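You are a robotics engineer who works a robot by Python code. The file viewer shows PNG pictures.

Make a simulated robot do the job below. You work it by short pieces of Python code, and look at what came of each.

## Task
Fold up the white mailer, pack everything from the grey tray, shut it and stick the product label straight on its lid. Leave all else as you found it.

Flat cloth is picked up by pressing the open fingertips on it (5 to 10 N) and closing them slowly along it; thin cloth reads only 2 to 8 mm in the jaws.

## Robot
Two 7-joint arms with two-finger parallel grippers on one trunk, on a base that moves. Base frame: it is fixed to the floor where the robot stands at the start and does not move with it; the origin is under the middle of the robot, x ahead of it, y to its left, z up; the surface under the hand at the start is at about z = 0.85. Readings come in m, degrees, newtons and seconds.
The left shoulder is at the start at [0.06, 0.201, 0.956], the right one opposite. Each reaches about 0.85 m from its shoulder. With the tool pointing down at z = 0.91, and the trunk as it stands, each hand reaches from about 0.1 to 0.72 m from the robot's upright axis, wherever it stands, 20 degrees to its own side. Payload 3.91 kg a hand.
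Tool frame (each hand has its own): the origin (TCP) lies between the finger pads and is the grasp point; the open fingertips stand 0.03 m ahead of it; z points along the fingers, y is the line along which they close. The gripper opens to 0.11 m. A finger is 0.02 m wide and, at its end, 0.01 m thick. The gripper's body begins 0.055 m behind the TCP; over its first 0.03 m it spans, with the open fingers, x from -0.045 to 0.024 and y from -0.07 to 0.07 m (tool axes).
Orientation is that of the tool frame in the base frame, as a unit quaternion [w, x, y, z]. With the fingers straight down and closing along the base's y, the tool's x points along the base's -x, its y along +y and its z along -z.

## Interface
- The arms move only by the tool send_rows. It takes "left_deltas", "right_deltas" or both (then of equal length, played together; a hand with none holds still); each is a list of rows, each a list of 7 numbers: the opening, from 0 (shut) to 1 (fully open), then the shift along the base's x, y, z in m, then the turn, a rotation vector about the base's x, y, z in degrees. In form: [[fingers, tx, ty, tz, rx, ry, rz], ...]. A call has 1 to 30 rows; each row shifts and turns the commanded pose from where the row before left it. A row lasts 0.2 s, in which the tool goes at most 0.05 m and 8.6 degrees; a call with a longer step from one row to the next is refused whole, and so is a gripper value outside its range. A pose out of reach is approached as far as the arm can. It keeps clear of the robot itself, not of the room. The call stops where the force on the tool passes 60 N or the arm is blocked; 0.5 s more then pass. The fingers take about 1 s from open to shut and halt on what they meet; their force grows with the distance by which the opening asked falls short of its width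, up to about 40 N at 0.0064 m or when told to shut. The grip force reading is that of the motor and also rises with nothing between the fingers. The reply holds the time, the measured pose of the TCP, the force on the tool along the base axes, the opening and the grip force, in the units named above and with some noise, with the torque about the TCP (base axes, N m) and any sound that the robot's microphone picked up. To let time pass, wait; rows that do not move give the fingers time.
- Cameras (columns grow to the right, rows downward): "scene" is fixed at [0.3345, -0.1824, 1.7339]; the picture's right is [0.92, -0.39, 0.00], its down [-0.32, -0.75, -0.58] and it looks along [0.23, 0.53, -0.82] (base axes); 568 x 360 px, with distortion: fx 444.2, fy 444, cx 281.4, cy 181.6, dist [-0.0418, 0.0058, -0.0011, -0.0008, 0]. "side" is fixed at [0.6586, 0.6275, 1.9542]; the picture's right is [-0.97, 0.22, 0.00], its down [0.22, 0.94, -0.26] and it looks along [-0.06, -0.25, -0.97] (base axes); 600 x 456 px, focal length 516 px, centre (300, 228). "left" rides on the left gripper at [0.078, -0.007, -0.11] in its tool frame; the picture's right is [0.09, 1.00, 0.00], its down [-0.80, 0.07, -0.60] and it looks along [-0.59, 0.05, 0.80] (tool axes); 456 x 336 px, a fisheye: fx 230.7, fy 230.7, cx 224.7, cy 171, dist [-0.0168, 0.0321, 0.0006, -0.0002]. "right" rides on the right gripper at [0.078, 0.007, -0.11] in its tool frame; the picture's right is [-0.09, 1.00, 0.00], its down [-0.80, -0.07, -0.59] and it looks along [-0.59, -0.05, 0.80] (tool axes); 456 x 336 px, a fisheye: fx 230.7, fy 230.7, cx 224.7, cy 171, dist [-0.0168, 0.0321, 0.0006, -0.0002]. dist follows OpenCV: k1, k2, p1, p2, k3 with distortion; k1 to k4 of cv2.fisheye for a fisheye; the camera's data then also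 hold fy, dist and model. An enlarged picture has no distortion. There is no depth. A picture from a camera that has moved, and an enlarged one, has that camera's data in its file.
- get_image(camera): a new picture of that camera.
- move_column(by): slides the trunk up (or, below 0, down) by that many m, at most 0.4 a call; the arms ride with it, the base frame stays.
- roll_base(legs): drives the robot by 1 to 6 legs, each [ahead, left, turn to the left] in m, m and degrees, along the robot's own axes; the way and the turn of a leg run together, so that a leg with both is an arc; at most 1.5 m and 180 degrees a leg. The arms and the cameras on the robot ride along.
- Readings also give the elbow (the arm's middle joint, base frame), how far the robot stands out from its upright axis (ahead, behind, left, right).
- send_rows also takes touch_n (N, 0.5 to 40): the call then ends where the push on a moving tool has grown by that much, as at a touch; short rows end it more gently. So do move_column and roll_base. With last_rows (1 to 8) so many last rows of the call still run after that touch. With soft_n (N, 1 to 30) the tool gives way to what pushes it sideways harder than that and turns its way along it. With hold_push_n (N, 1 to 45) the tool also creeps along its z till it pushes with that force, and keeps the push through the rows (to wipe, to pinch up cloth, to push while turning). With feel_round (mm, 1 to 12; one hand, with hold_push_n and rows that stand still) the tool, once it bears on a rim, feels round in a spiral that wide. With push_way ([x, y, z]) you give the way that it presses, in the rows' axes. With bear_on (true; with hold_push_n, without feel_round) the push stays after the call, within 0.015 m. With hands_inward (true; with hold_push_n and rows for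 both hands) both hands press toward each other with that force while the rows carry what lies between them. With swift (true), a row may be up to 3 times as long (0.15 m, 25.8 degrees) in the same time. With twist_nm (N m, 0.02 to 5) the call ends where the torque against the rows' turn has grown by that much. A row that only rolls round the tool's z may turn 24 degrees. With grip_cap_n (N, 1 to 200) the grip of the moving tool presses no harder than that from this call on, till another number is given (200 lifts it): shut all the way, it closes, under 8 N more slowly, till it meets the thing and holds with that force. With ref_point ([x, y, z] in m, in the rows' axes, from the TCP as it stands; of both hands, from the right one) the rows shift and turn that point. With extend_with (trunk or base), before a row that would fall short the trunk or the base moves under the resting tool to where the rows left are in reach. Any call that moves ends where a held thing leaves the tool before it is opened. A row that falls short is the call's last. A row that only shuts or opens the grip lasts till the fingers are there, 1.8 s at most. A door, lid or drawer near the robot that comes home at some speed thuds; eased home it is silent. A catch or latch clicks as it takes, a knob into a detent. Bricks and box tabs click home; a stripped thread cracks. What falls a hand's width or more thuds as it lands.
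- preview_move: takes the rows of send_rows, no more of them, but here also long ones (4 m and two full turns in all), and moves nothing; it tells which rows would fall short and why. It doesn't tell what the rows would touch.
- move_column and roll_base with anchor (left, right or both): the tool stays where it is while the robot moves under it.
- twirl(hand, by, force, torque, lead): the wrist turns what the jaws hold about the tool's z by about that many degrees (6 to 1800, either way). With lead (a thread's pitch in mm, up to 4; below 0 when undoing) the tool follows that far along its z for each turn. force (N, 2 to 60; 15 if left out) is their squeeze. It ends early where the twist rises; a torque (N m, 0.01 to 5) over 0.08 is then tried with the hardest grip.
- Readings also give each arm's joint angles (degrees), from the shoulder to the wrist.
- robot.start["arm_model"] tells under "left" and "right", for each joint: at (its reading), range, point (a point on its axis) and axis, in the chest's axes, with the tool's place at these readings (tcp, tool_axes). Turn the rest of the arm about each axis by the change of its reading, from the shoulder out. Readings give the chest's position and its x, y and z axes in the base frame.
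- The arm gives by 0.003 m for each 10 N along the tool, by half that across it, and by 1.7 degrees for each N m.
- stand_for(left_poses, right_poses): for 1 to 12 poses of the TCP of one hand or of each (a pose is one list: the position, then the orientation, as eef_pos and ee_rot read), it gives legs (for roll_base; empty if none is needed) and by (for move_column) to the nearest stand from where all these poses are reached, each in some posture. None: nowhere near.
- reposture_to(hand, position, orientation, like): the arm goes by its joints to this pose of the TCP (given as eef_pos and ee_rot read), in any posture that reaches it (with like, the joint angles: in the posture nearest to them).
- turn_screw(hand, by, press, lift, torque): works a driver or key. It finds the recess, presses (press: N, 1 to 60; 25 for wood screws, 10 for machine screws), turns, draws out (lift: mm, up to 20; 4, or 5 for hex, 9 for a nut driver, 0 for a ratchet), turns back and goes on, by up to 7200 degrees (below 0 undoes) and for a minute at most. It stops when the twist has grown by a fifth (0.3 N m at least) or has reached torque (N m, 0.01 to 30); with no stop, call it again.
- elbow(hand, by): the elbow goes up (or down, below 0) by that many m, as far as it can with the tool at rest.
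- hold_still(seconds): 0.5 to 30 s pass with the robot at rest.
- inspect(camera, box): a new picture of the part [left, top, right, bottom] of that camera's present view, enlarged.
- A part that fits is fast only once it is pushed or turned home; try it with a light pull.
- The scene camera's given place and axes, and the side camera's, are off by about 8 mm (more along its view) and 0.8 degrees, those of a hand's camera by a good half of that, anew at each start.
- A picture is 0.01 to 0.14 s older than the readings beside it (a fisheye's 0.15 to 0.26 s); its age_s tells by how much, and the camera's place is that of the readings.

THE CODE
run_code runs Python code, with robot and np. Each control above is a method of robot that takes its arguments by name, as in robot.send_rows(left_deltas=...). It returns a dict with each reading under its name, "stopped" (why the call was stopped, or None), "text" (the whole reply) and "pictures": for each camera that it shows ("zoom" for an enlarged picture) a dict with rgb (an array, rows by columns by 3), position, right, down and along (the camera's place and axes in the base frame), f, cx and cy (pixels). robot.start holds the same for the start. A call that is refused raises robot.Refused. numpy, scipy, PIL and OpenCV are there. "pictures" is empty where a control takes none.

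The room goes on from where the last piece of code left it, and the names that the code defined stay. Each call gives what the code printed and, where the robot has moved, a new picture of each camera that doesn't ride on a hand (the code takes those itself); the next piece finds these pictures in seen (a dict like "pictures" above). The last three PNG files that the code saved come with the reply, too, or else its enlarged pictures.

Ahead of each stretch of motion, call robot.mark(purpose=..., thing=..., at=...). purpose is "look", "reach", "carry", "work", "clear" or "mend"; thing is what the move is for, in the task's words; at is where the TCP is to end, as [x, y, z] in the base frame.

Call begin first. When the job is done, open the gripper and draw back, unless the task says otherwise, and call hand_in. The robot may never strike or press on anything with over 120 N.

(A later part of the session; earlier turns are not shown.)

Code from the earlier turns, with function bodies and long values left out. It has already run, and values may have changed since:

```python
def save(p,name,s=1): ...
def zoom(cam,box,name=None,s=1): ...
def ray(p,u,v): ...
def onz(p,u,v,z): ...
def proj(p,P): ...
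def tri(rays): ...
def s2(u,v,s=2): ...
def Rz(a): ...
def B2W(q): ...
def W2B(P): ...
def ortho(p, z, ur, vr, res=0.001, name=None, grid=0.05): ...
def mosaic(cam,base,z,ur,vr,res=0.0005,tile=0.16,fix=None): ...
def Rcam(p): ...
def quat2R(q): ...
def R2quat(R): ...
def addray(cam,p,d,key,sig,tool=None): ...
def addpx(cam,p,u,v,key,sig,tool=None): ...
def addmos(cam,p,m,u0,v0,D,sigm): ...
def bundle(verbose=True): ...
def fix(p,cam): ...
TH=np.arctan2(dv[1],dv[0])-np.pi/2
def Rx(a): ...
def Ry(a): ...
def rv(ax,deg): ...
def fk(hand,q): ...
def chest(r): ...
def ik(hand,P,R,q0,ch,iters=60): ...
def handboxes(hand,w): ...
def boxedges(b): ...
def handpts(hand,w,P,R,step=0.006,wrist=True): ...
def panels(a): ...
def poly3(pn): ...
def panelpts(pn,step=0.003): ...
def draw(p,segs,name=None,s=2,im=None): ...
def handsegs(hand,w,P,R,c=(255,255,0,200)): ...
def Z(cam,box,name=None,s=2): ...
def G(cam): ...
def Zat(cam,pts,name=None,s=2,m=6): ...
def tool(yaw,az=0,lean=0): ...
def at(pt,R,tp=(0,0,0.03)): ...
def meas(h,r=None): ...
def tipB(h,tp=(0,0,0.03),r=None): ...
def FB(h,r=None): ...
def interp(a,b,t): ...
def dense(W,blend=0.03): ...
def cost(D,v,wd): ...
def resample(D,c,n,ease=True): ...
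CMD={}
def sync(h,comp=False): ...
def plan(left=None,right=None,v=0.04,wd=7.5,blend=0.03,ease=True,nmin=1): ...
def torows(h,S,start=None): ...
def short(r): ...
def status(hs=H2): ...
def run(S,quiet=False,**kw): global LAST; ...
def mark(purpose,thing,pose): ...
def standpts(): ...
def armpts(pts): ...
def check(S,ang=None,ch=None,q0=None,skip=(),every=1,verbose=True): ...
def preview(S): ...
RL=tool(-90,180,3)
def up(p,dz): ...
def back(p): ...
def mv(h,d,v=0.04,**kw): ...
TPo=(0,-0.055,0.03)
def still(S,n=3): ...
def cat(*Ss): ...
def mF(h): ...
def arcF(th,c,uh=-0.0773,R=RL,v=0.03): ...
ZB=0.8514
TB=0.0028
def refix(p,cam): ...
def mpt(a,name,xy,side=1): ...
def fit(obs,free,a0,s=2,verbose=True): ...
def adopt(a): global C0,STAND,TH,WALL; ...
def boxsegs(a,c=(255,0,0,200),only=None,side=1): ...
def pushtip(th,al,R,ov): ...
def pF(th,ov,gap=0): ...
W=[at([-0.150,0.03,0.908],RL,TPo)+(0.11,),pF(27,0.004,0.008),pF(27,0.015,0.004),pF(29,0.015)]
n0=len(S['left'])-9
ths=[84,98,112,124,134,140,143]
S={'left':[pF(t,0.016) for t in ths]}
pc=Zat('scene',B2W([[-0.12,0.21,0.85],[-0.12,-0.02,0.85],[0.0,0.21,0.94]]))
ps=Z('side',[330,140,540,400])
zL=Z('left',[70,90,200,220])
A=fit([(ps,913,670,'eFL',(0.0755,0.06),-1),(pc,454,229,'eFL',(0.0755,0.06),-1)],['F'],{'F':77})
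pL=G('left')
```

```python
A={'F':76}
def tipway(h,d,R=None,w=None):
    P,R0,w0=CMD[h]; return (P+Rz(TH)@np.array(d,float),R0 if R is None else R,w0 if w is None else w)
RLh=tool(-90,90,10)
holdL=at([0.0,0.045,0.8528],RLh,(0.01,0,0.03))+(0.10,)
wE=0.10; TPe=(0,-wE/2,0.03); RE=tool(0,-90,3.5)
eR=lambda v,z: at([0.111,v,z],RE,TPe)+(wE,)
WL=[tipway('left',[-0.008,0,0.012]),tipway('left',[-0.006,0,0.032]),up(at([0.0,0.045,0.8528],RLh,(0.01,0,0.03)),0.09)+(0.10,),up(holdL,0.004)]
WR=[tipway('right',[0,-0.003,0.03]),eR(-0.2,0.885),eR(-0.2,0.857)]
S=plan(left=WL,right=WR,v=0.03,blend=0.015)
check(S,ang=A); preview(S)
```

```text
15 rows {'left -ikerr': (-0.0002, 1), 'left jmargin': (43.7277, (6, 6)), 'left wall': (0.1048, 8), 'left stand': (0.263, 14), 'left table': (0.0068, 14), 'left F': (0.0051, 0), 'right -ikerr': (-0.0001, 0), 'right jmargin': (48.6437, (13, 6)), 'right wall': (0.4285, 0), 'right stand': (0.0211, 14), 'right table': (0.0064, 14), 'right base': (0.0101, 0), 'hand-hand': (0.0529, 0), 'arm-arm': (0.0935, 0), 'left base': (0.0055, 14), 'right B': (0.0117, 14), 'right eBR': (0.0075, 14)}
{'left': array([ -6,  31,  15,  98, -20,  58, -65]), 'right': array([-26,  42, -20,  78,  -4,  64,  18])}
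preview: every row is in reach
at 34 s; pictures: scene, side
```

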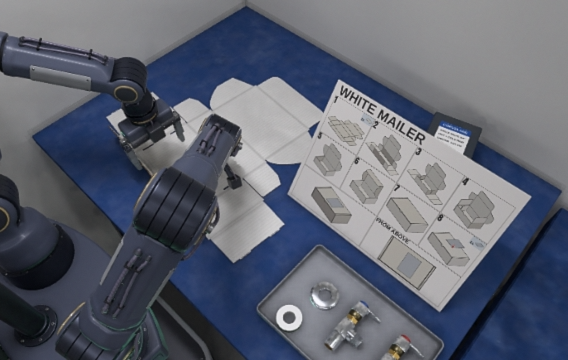

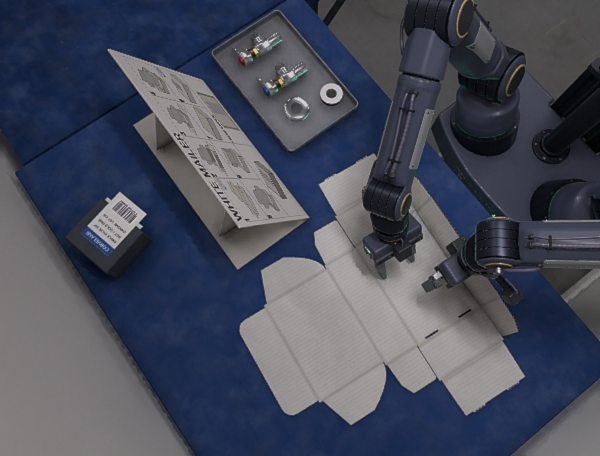

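```python
mark('reach','white mailer',WR[-1])
run(S)
mark('work','white mailer',holdL)
run({'left':[CMD['left']]*8},hold_push_n=32,bear_on=True,push_way=[0,0,-1])
status(['right']); print(tipB('right',TPe),tipB('left',(0.01,0,0.03)))
pc=Zat('scene',B2W([[-0.12,0.21,0.85],[-0.12,-0.02,0.85],[0.0,0.21,0.94]])); draw(pc,boxsegs({'F':76},only=['F','eFL','eFR'],side=-1),'a.png')
ps=Z('side',[230,140,540,435]); draw(ps,boxsegs({'F':76}),'b.png')
zR=Z('right',[70,60,330,230]); draw(zR,boxsegs(A),'c.png',2.4)
```

```text
t 38.0 stopped: None | left joints allow a turn about the tool's z of: [140.0, -300.0] | right joints allow a turn about the tool's z of: [190.0, -210.0]
left tipB [0.0012 0.0343 0.86  ] F [ 0.2 -1.2  0.3] T [-0.04 -0.02 -0.01] w 0.1001 gf 0.0 err mm [ 1.2 -0.8  1.4] 0.2deg elb [-0.243  0.214  1.237] q [ -6  31  15  98 -20  58 -65]
right tipB [ 0.1095 -0.1509  0.8546] F [ 0.2 -0.4 -0.8] T [-0.01 -0.03  0.02] w 0.0999 gf 0.1 err mm [-1.2 -0.9 -5.5] 0.7deg elb [-0.154 -0.26   1.226] q [-25  42 -19  79  -4  64  18]
t 39.8 stopped: None | left joints allow a turn about the tool's z of: [140.0, -300.0]
left tipB [-0.0001  0.034   0.8549] F [-3.2  2.3 30.2] T [ 0.22  0.23 -0.03] w 0.0998 gf 0.0 err mm [-0.5  1.1  9. ] 0.0deg elb [-0.239  0.212  1.233] q [ -6  31  15  98 -20  57 -65]
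right tipB [ 0.1089 -0.1509  0.8545] F [ 0.6  0.1 -0.2] T [-0.01 -0.01  0.04] w 0.0999 gf 0.0 err mm [-1.8 -1.  -5.6] 0.7deg elb [-0.154 -0.261  1.223] q [-24  42 -19  79  -4  64  18]
[ 0.1092 -0.2008  0.8512] [-0.0002  0.0439  0.8532]
at 40 s; pictures: scene, side, a.png, b.png, c.png
```

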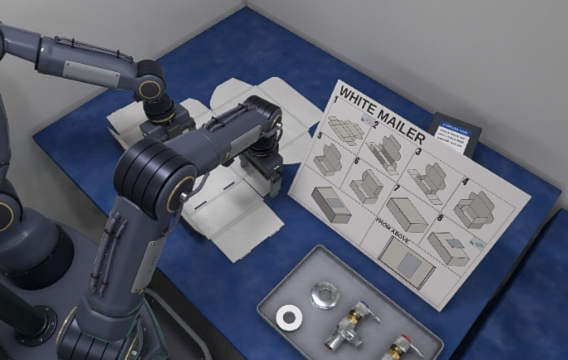

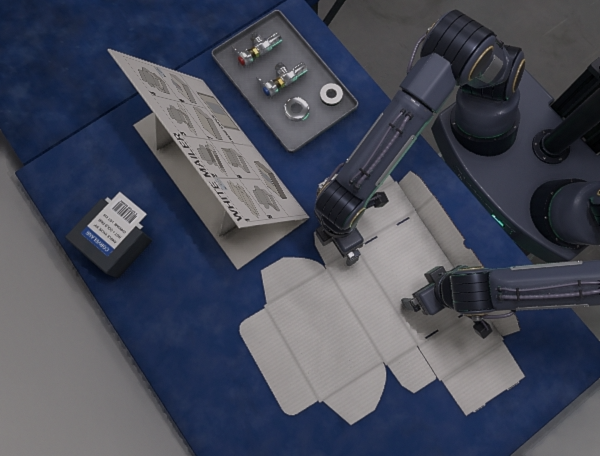

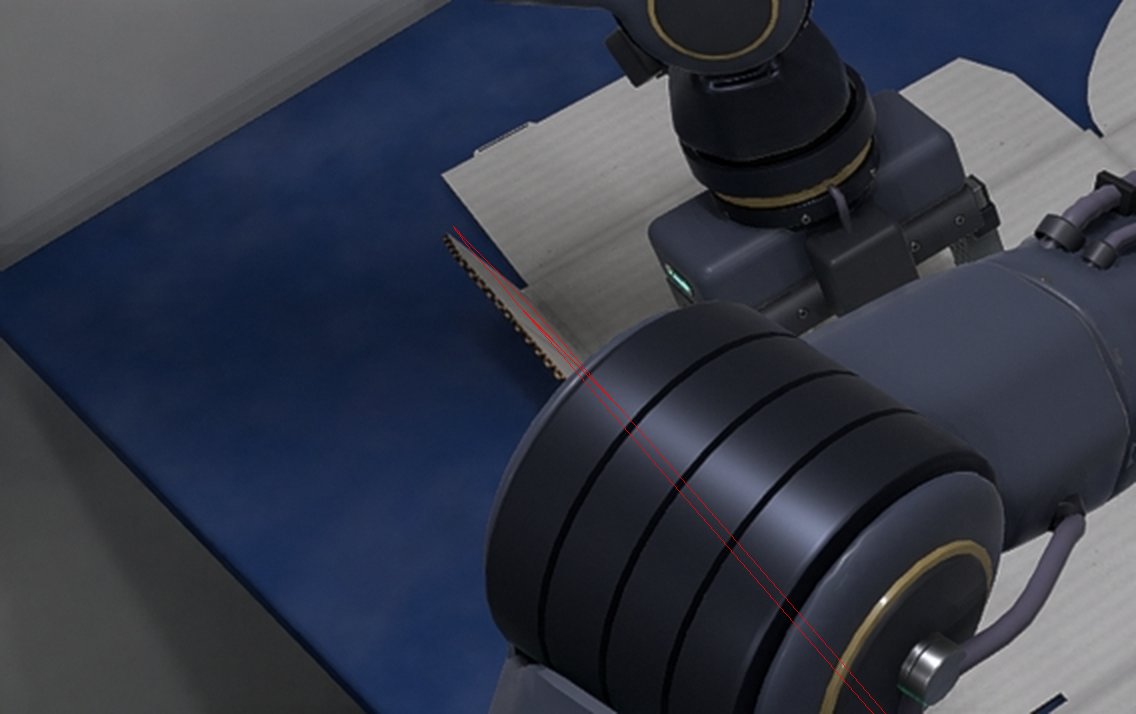

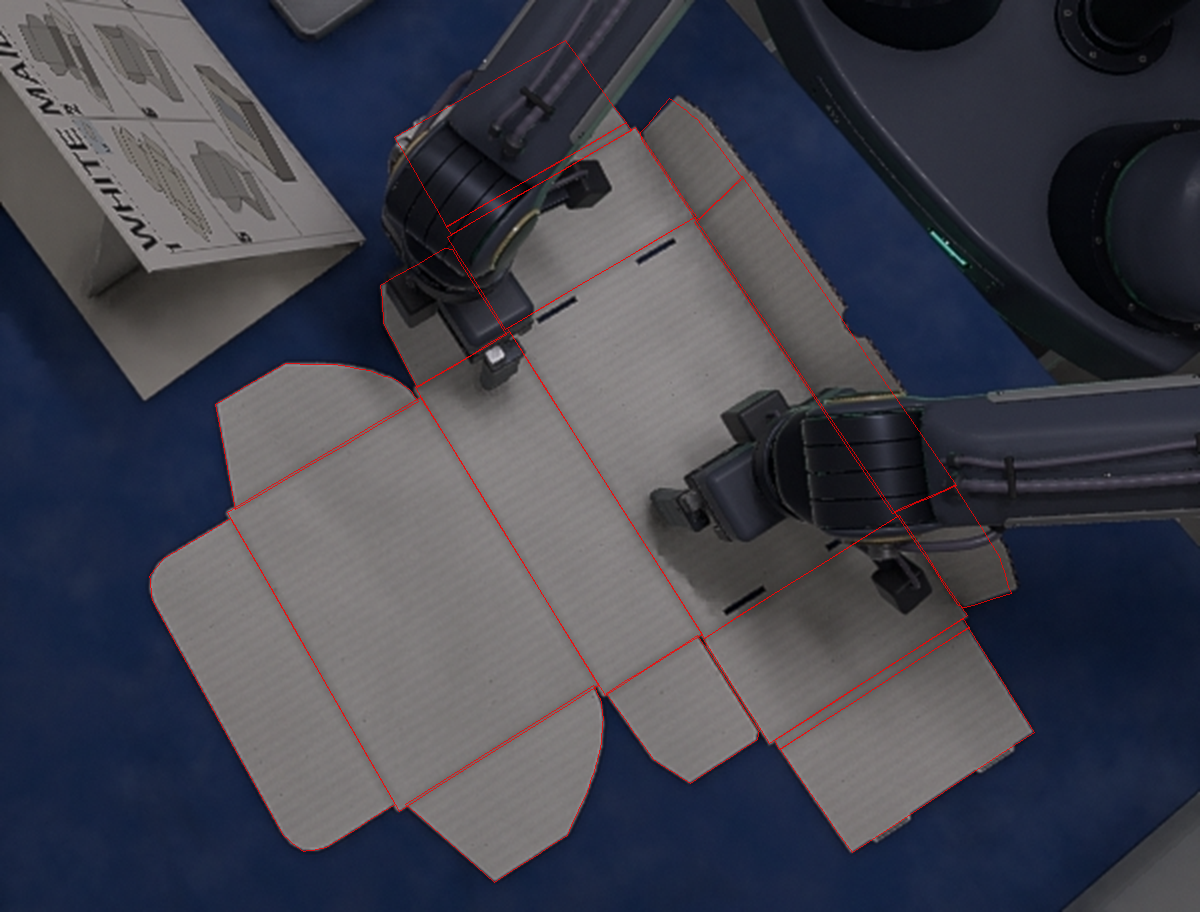

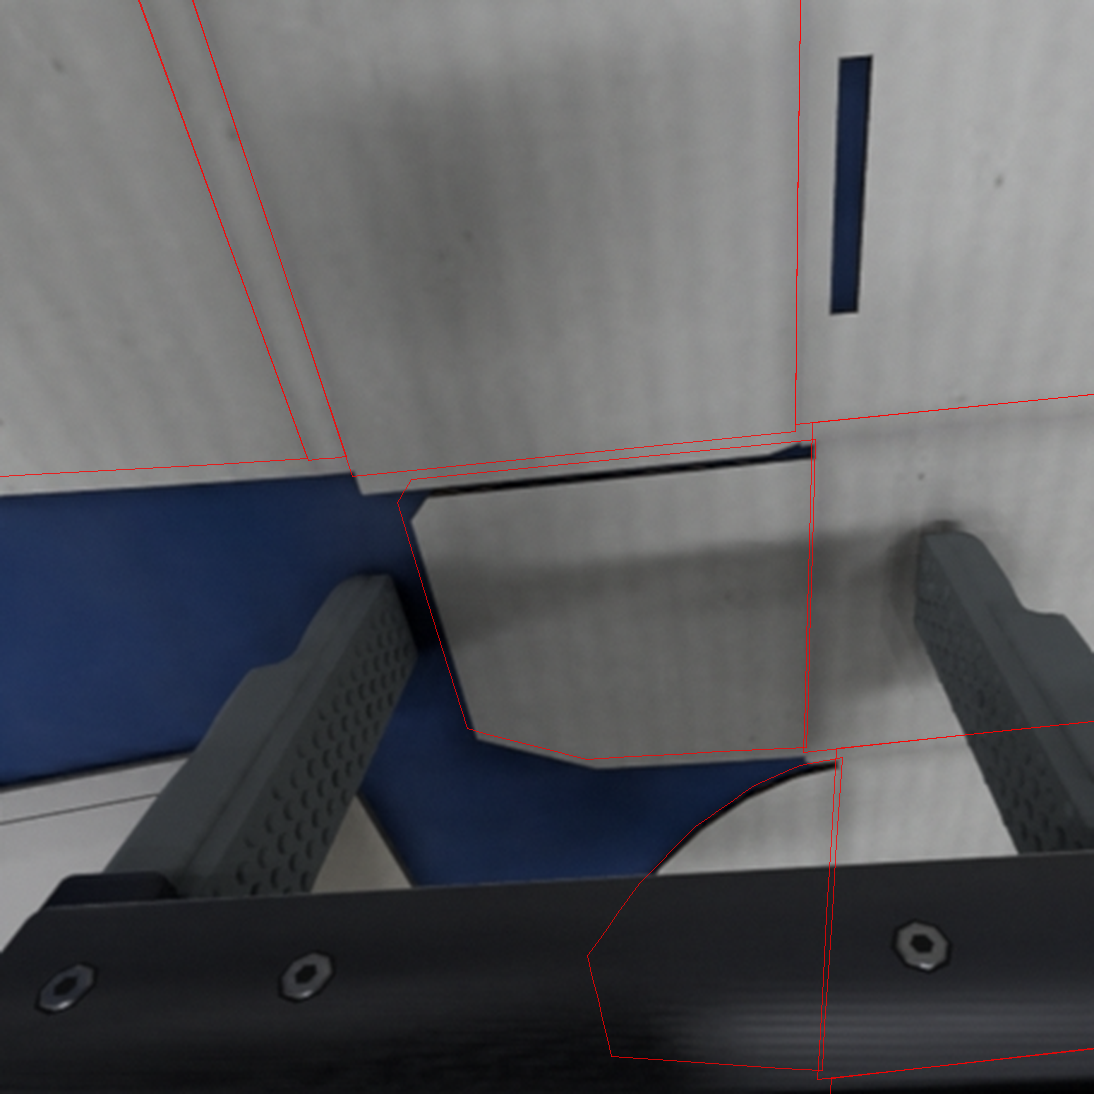

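```python
A={'F':70}
sync('right')
a=eR(-0.1995,0.847); b=eR(-0.190,0.847)
mark('work','white mailer',b)
run(still({'right':[interp(CMD['right'],a,0.6),a]+[interp(a,b,t) for t in (0.3,0.6,0.8,1)]},2))
print(mF('right'),tipB('right',TPe),tipB('right',(0,wE/2,0.03))); status(['left'])
zR=Z('right',[110,110,200,200]); draw(zR,boxsegs(A),'a.png',2.4)
```

```text
t 41.5 stopped: None | right joints allow a turn about the tool's z of: [190.0, -220.0]
right tipB [ 0.1108 -0.1447  0.853 ] F [-1.9 -6.4  5.3] T [-0.52  0.02 -0.15] w 0.1009 gf 2.8 err mm [-0.2 -4.   3. ] 1.2deg elb [-0.151 -0.252  1.221] q [-26  43 -20  78  -4  64  20]
[-2.01 -5.36  6.13] [ 0.1103 -0.1946  0.8509] [ 0.1113 -0.0947  0.8552]
left tipB [-0.0002  0.0339  0.8548] F [-2.8  4.  31.3] T [ 0.24  0.3  -0.03] w 0.0998 gf 0.1 err mm [-0.5  1.   8.9] 0.0deg elb [-0.238  0.216  1.234] q [ -6  32  15  98 -20  57 -65]
at 42 s; pictures: scene, side, a.png
```

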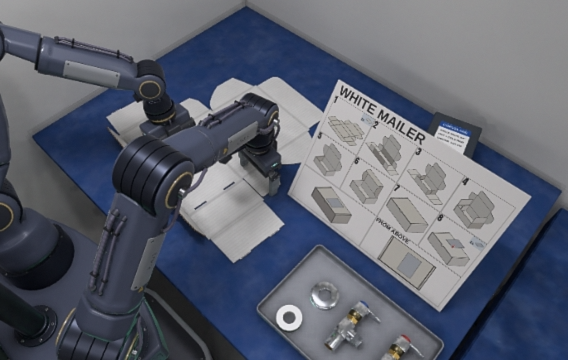

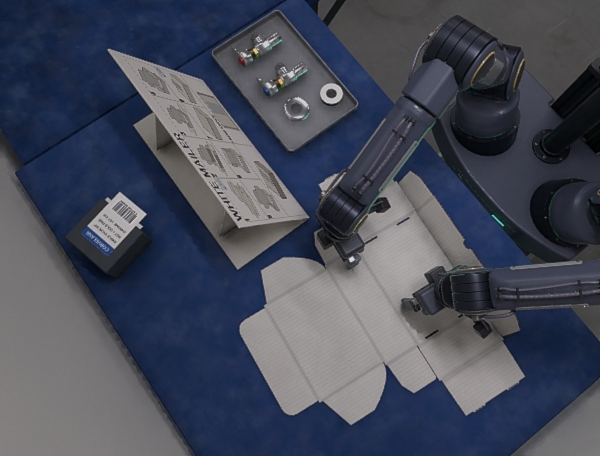

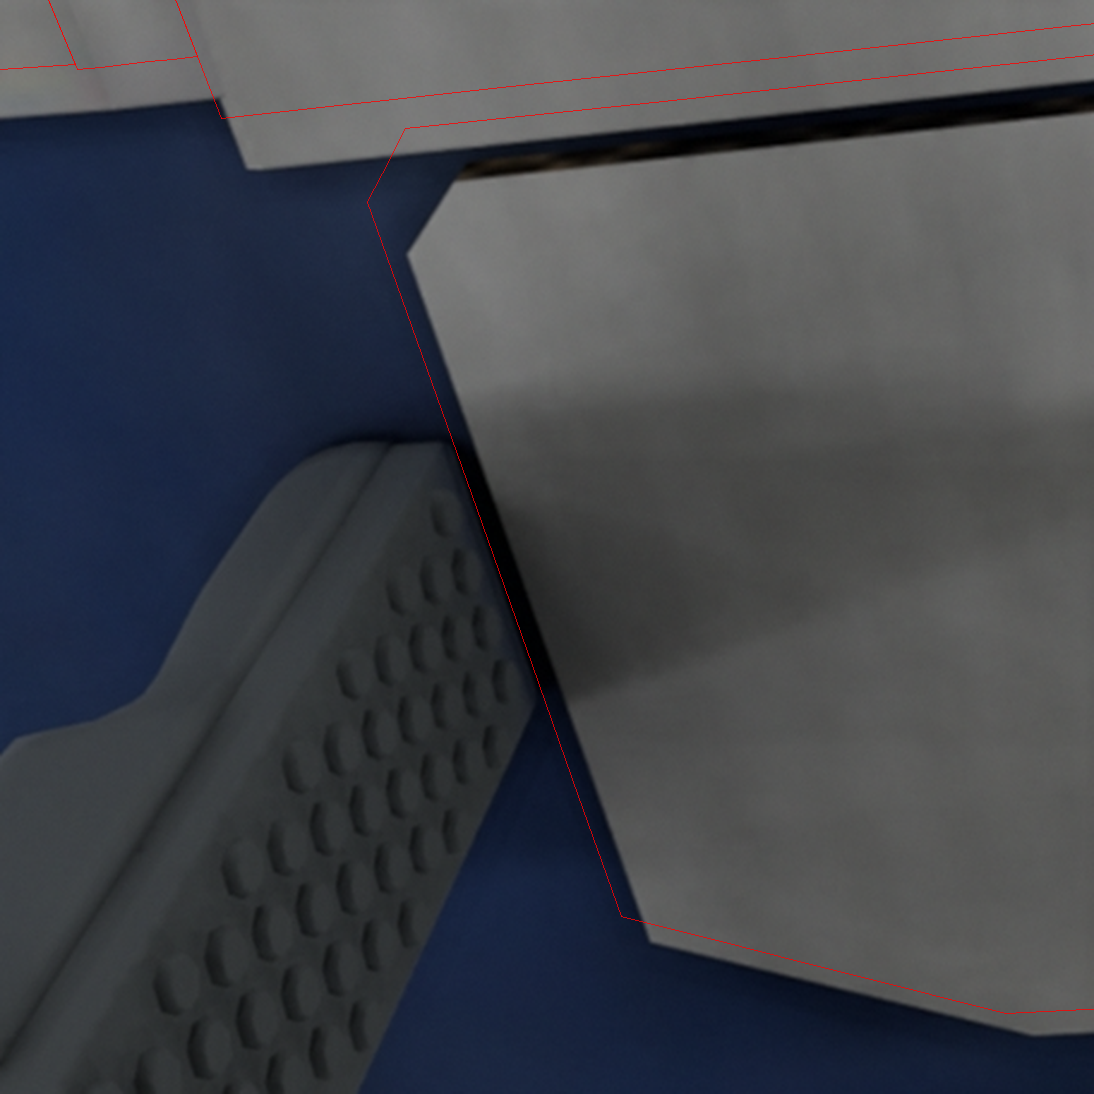

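```python
c=eR(-0.1850,0.847)
run(still({'right':[interp(b,c,t) for t in (0.5,1)]},2))
print(mF('right'),tipB('right',TPe))
zR=Z('right',[110,110,200,200]); draw(zR,[],'a.png',2.4)
def arcE(th,r,vh=-0.1175,z0=0.8503):
    t=np.radians(th); return eR(vh-r*np.cos(t),z0+r*np.sin(t))
run({'right':[arcE(t,0.068) for t in (-1,2,6,10)]})
print(tipB('right',TPe)); status(['left'])
zR=Z('right',[110,110,200,200]); draw(zR,[],'b.png',2.4)
```

```text
t 42.4 stopped: None | right joints allow a turn about the tool's z of: [190.0, -220.0]
right tipB [ 0.1111 -0.1438  0.851 ] F [ -2.2 -10.5   6.5] T [-0.67  0.09 -0.06] w 0.1014 gf 5.9 err mm [ 0.1 -8.   1. ] 1.4deg elb [-0.152 -0.25   1.22 ] q [-26  44 -20  78  -5  64  20]
[ -1.63 -11.47   5.22] [ 0.1107 -0.1937  0.8491]
t 43.5 stopped: None | right joints allow a turn about the tool's z of: [190.0, -220.0]
right tipB [ 0.1111 -0.1415  0.8652] F [  0.3 -10.    0.6] T [-0.33 -0.04  0.06] w 0.1013 gf 5.4 err mm [ 0.  -6.5  0.1] 0.9deg elb [-0.157 -0.255  1.227] q [-26  43 -20  77  -5  66  20]
[ 0.1108 -0.1914  0.8629]
left tipB [-0.      0.034   0.8548] F [-3.8  3.9 31.5] T [0.24 0.21 0.  ] w 0.0998 gf 0.1 err mm [-0.4  1.1  8.9] 0.0deg elb [-0.24   0.213  1.235] q [ -6  31  14  98 -20  57 -65]
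at 44 s; pictures: scene, side, a.png, b.png
```

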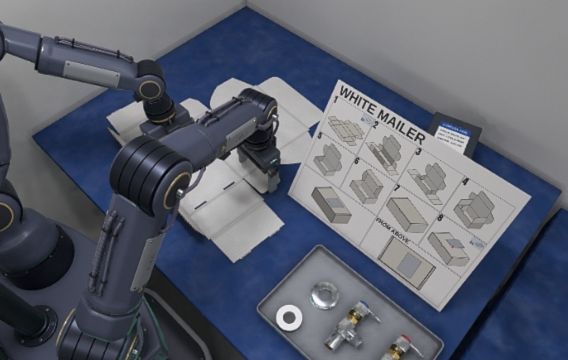

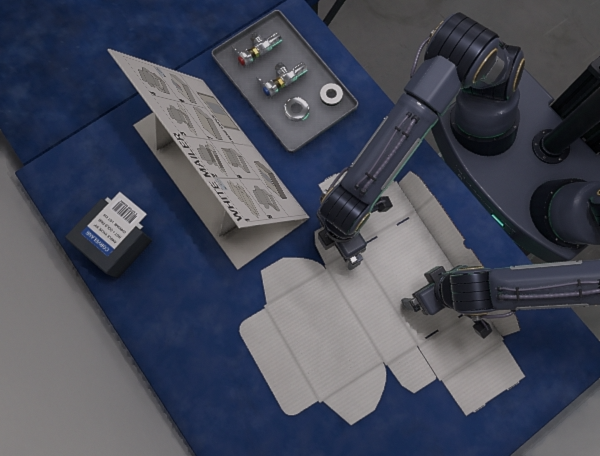

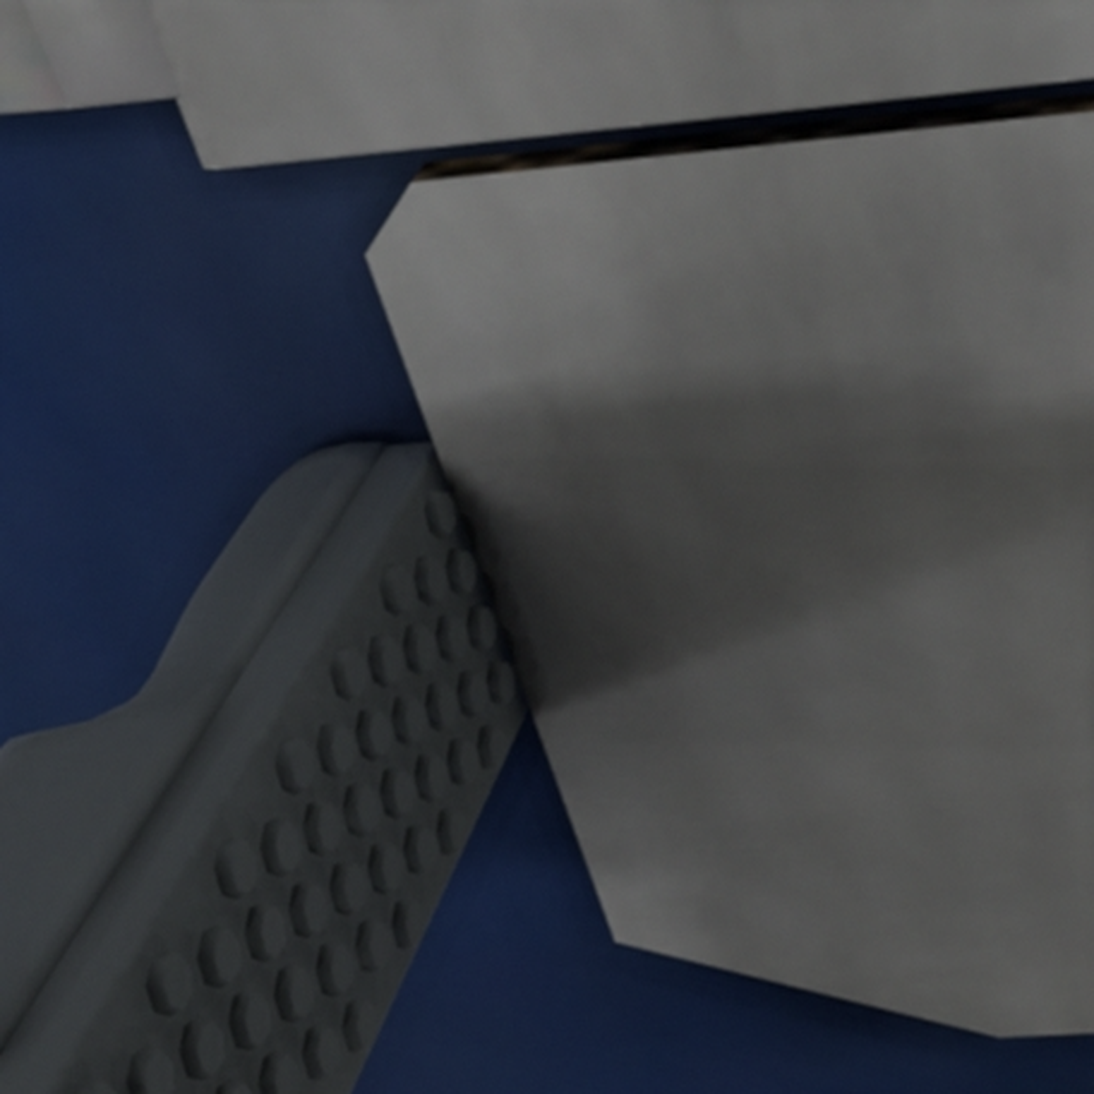

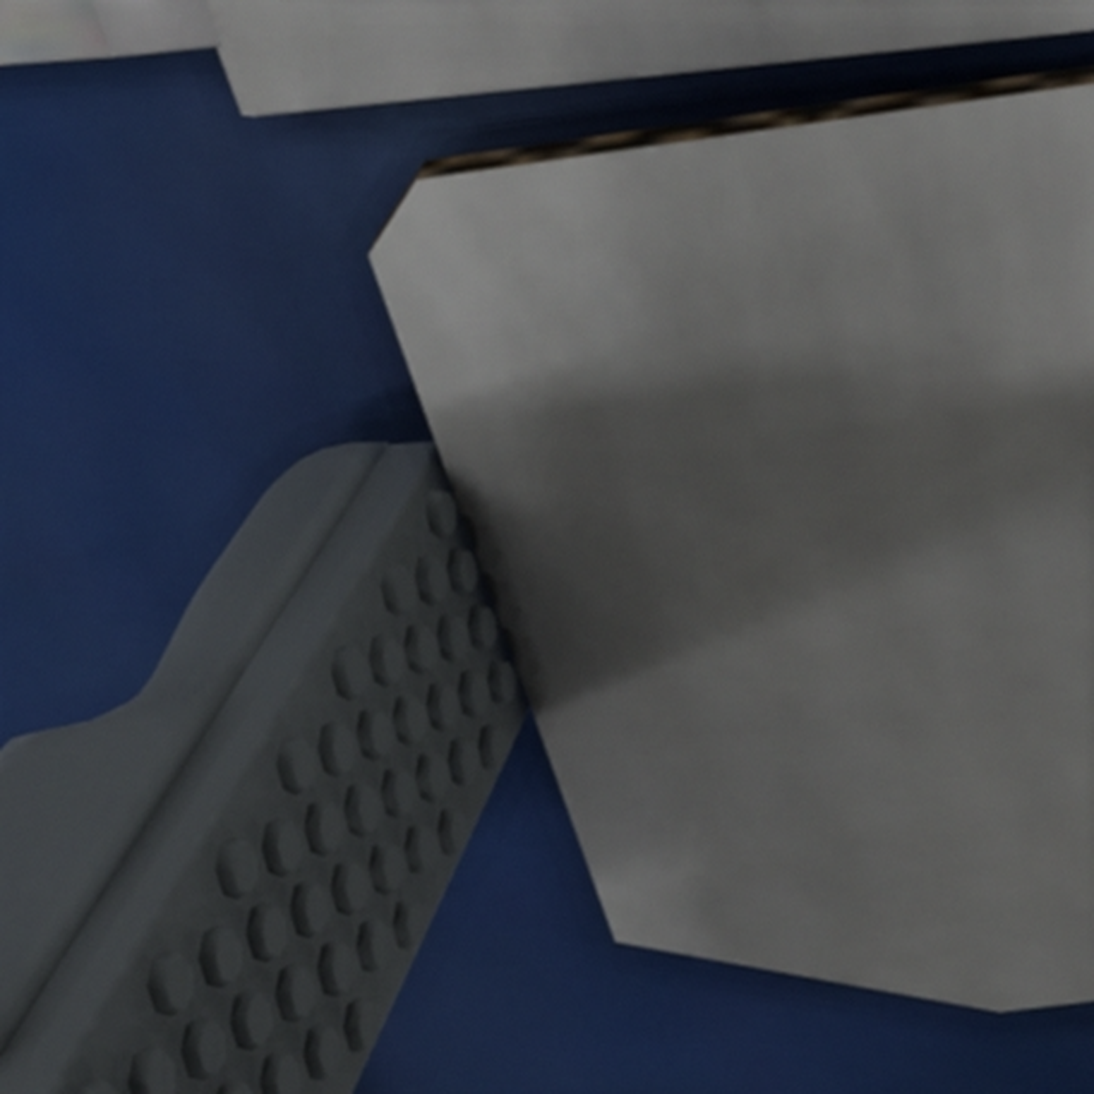

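```python
S={'right':[arcE(t,r) for t,r in ((15,0.068),(23,0.0685),(32,0.069),(42,0.0695),(52,0.070),(62,0.0705),(70,0.0705),(75,0.0705))]}
mark('work','white mailer',S['right'][-1])
run(S); print(tipB('right',TPe))
zR=Z('right',[70,60,330,230]); draw(zR,boxsegs({'F':70,'eBR':75}),'a.png',2.4)
def pE(th,ov,gap=0,w=wE,u=0.129,al=3.5):
    x,z=pushtip(th,al,0.0755,ov); return at([u,-0.1180-x-gap,ZB+z],tool(0,-90,al),(0,-w/2,0.03))+(w,)
W=[arcE(72,0.083),at([0.12,-0.178,0.918],RE,(0,-0.04,0.03))+(0.08,),pE(30,0.0,0.008,0.06),pE(30,0.013,0.003,0.05)]
S=plan(right=W,v=0.022,blend=0.008,ease=False); check(S,ang={'F':70,'eBR':37})
run(S)
zR=Z('right',[70,60,330,230]); draw(zR,boxsegs({'F':70,'eBR':37}),'b.png',2.4)
ps=Zat('side',B2W([[0.05,-0.23,0.85],[0.2,-0.23,0.85],[0.05,-0.05,1.0],[0.2,-0.05,0.85]])); draw(ps,boxsegs({'F':70,'eBR':37})+handsegs('right',0.05,*meas('right'))[:72],'c.png')
```

```text
t 45.5 stopped: None | right joints allow a turn about the tool's z of: [180.0, -220.0]
right tipB [ 0.111  -0.0892  0.9253] F [ 0.1 -3.5  7.9] T [-0.53  0.03  0.  ] w 0.1006 gf 1.1 err mm [-0.1 -2.9  3.9] 0.9deg elb [-0.165 -0.234  1.228] q [-32  44 -18  66  -4  76  26]
[ 0.111  -0.1392  0.923 ]
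6 rows {'right -ikerr': (-0.0001, 0), 'right jmargin': (38.4871, (0, 6)), 'right wall': (0.4464, 0), 'right stand': (0.0269, 5), 'right table': (0.0244, 5), 'hand-hand': (0.0783, 0), 'arm-arm': (0.1249, 0), 'right eBR': (0.0078, 5)}
{'right': array([-23,  43, -19,  73,  -4,  68,  17])}
t 47.1 stopped: None | right joints allow a turn about the tool's z of: [190.0, -210.0]
right tipB [ 0.1297 -0.1614  0.8768] F [ 0.1 -0.3  0.1] T [ 0.    0.01 -0.01] w 0.0504 gf 0.0 err mm [0.7 0.  0.3] 0.2deg elb [-0.15  -0.265  1.22 ] q [-23  42 -19  73  -4  68  17]
at 47 s; pictures: scene, side, a.png, b.png, c.png
```

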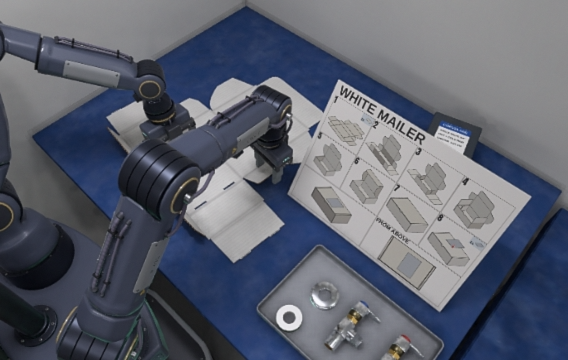

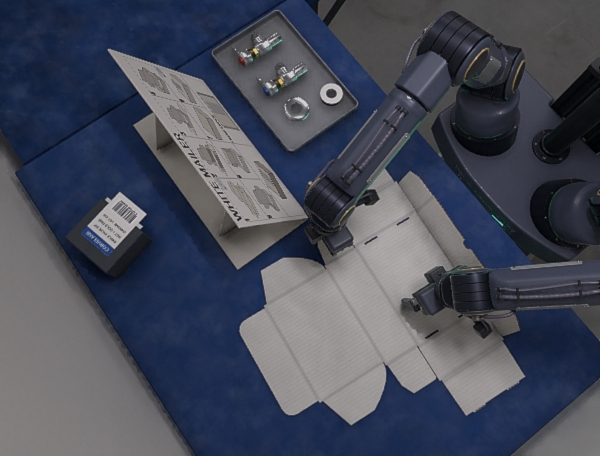

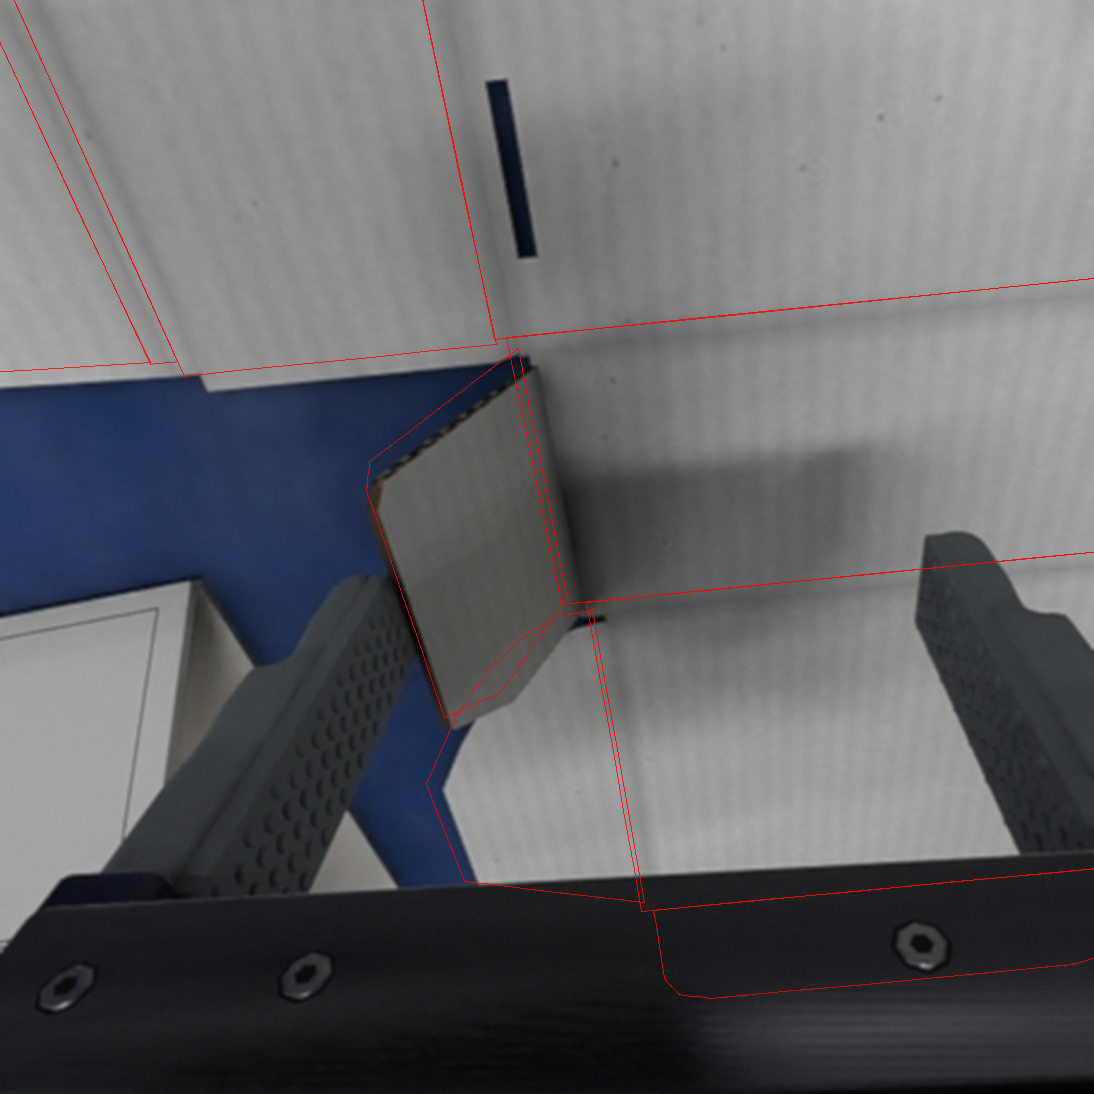

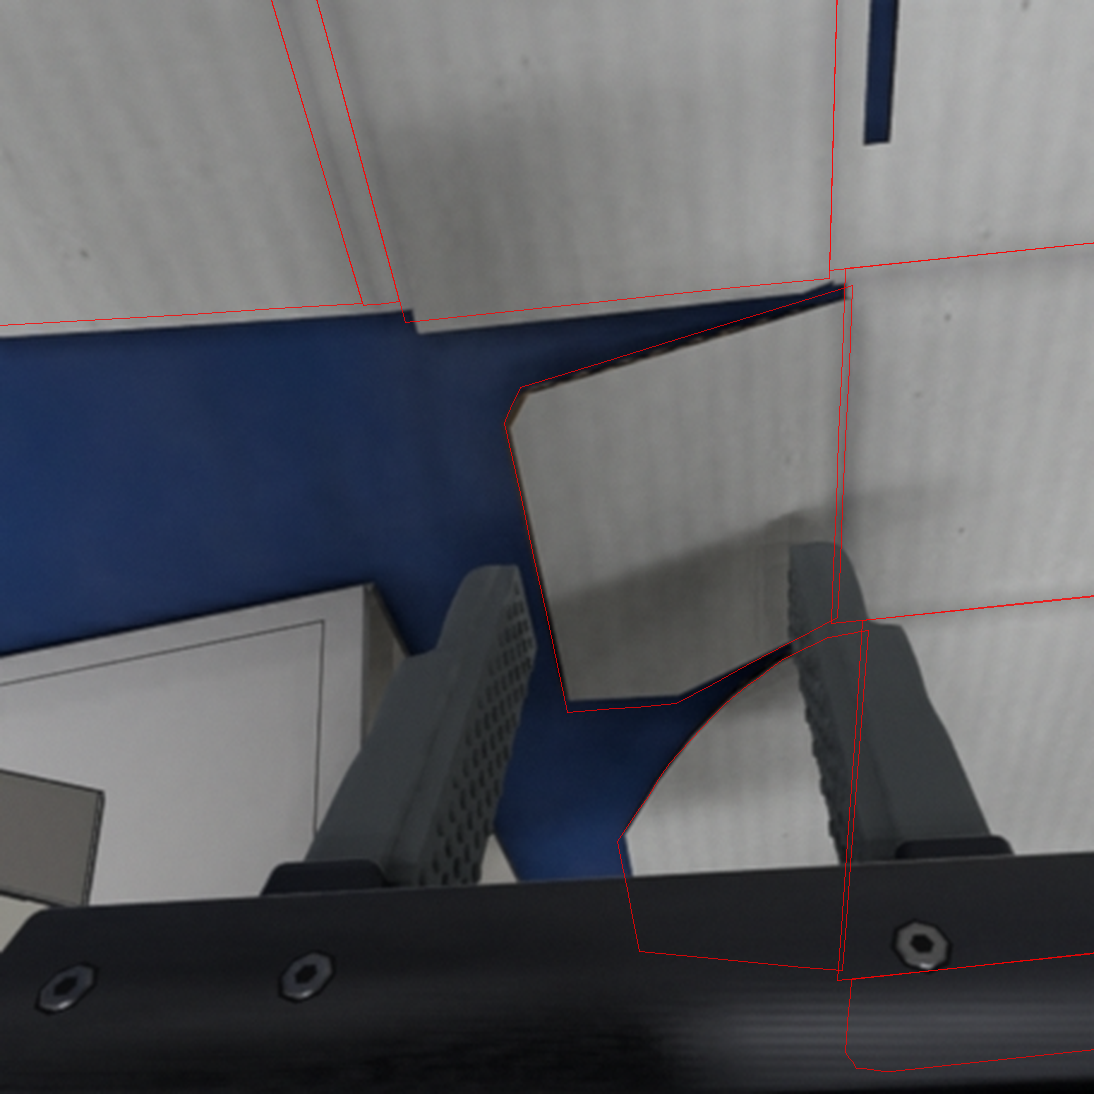

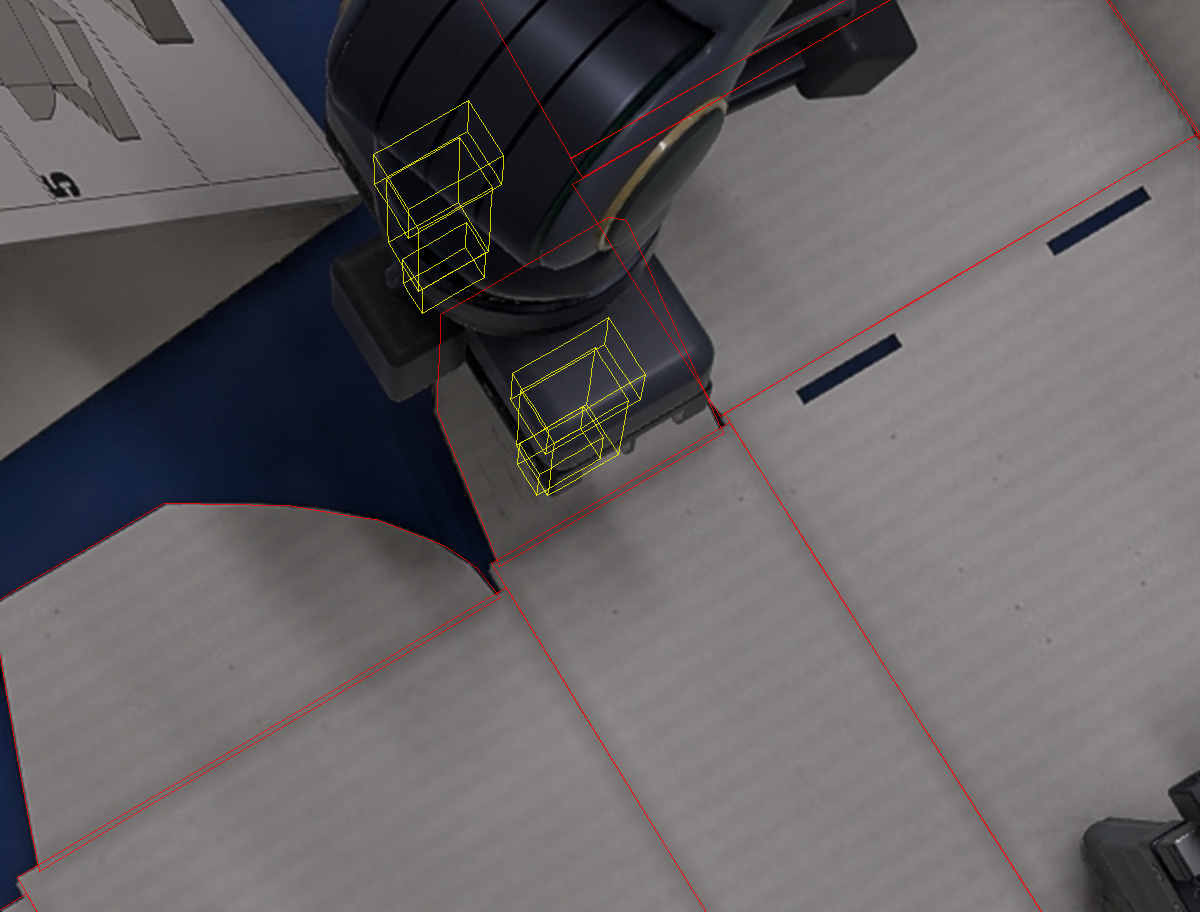

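```python
def earpose(th,lam,w=0.0,x0=0.056,y0=0.047,v=-0.1185):
    t=np.radians(th)
    return at([0.0805+y0*np.cos(t)-x0*np.sin(t),v,ZB+y0*np.sin(t)+x0*np.cos(t)],tool(0,180,lam),(0,0,0.010))+(w,)
seq=[(40,0.013,0.045),(50,0.012,0.04),(61,0.014,0.034),(72,0.021,0.028),(82,0.030,0.02)]
S={'right':[pE(t,o,0,w,u=0.128) for t,o,w in seq]}
S['right'][-1]=interp(S['right'][-2],earpose(0,-8,0.014),0.55)
S['right']+=[earpose(0,-8,0.014)]
angs=[40,50,61,72,82,90]
check(S,ang=lambda i:{'F':70,'eBR':angs[i]})
mark('work','white mailer',S['right'][-1])
run(S,grip_cap_n=12)
run({'right':[earpose(0,-8,0.0)]},grip_cap_n=12)
zR=Z('right',[70,60,330,230]); draw(zR,boxsegs({'F':70,'eBR':90}),'a.png',2.4)
pc=Zat('scene',B2W([[0.05,-0.2,0.85],[0.2,-0.2,0.85],[0.05,-0.1,1.0],[0.2,-0.05,0.95]])); draw(pc,boxsegs({'F':70,'eBR':90})+handsegs('right',0.003,*meas('right'))[:72],'b.png')
Sup={'right':[earpose(t,min(t-8,30)) for t in (3,9,16,23,30,38,46,54,62,70,78,85,89)]}
tt=(3,9,16,23,30,38,46,54,62,70,78,85,89)
check(Sup,ang=lambda i:{'F':70,'eBR':90,'B':tt[i]},skip=('eBR',))
check({'left':[meas('left')+(0.1,)]},ang={'F':70,'eBR':90,'B':92},skip=('base',))
```

```text
6 rows {'right -ikerr': (-0.0002, 2), 'right jmargin': (31.2013, (5, 6)), 'right wall': (0.467, 5), 'right stand': (0.0386, 0), 'right table': (0.0353, 0), 'right eBR': (0.0005, 2), 'hand-hand': (0.1123, 5), 'arm-arm': (0.133, 5)}
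{'right': array([-25,  51, -18,  59,  -3,  84,  21])}
t 48.8 stopped: None | right joints allow a turn about the tool's z of: [170.0, -210.0]
right tipB [ 0.1253 -0.12    0.8878] F [ 0.3 -0.8 -0.1] T [-0.02 -0.03  0.03] w 0.0299 gf 0.1 err mm [ 0.8 -1.4  0.2] 0.5deg elb [-0.128 -0.23   1.193] q [-25  51 -18  59  -3  84  21]
t 50.6 stopped: None | right joints allow a turn about the tool's z of: [170.0, -210.0]
right tipB [ 0.1258 -0.1195  0.8879] F [ 0.7  2.3 -0.4] T [ 0.18 -0.03  0.08] w 0.0021 gf 39.3 err mm [ 1.  -1.1  0.3] 0.3deg elb [-0.125 -0.23   1.194] q [-25  51 -18  59  -3  84  21]
13 rows {'right -ikerr': (-0.0002, 6), 'right jmargin': (35.4426, (0, 6)), 'right wall': (0.4495, 12), 'right stand': (0.0681, 0), 'right table': (0.027, 12), 'hand-hand': (0.0717, 12), 'arm-arm': (0.0856, 5)}
{'right': array([-63,  29, -40, 115, -34,  29,  58])}
1 rows {'left -ikerr': (-0.0, 0), 'left jmargin': (53.3087, (0, 4)), 'left wall': (0.1074, 0), 'left stand': (0.2622, 0), 'left table': (0.003, 0), 'left B': (0.0094, 0), 'left lid': (0.0088, 0), 'left tuck': (0.0117, 0), 'hand-hand': (0.1121, 0), 'arm-arm': (0.1328, 0)}
{'left': array([ -6,  31,  15,  99, -20,  57, -65])}
at 51 s; pictures: scene, side, a.png, b.png
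```

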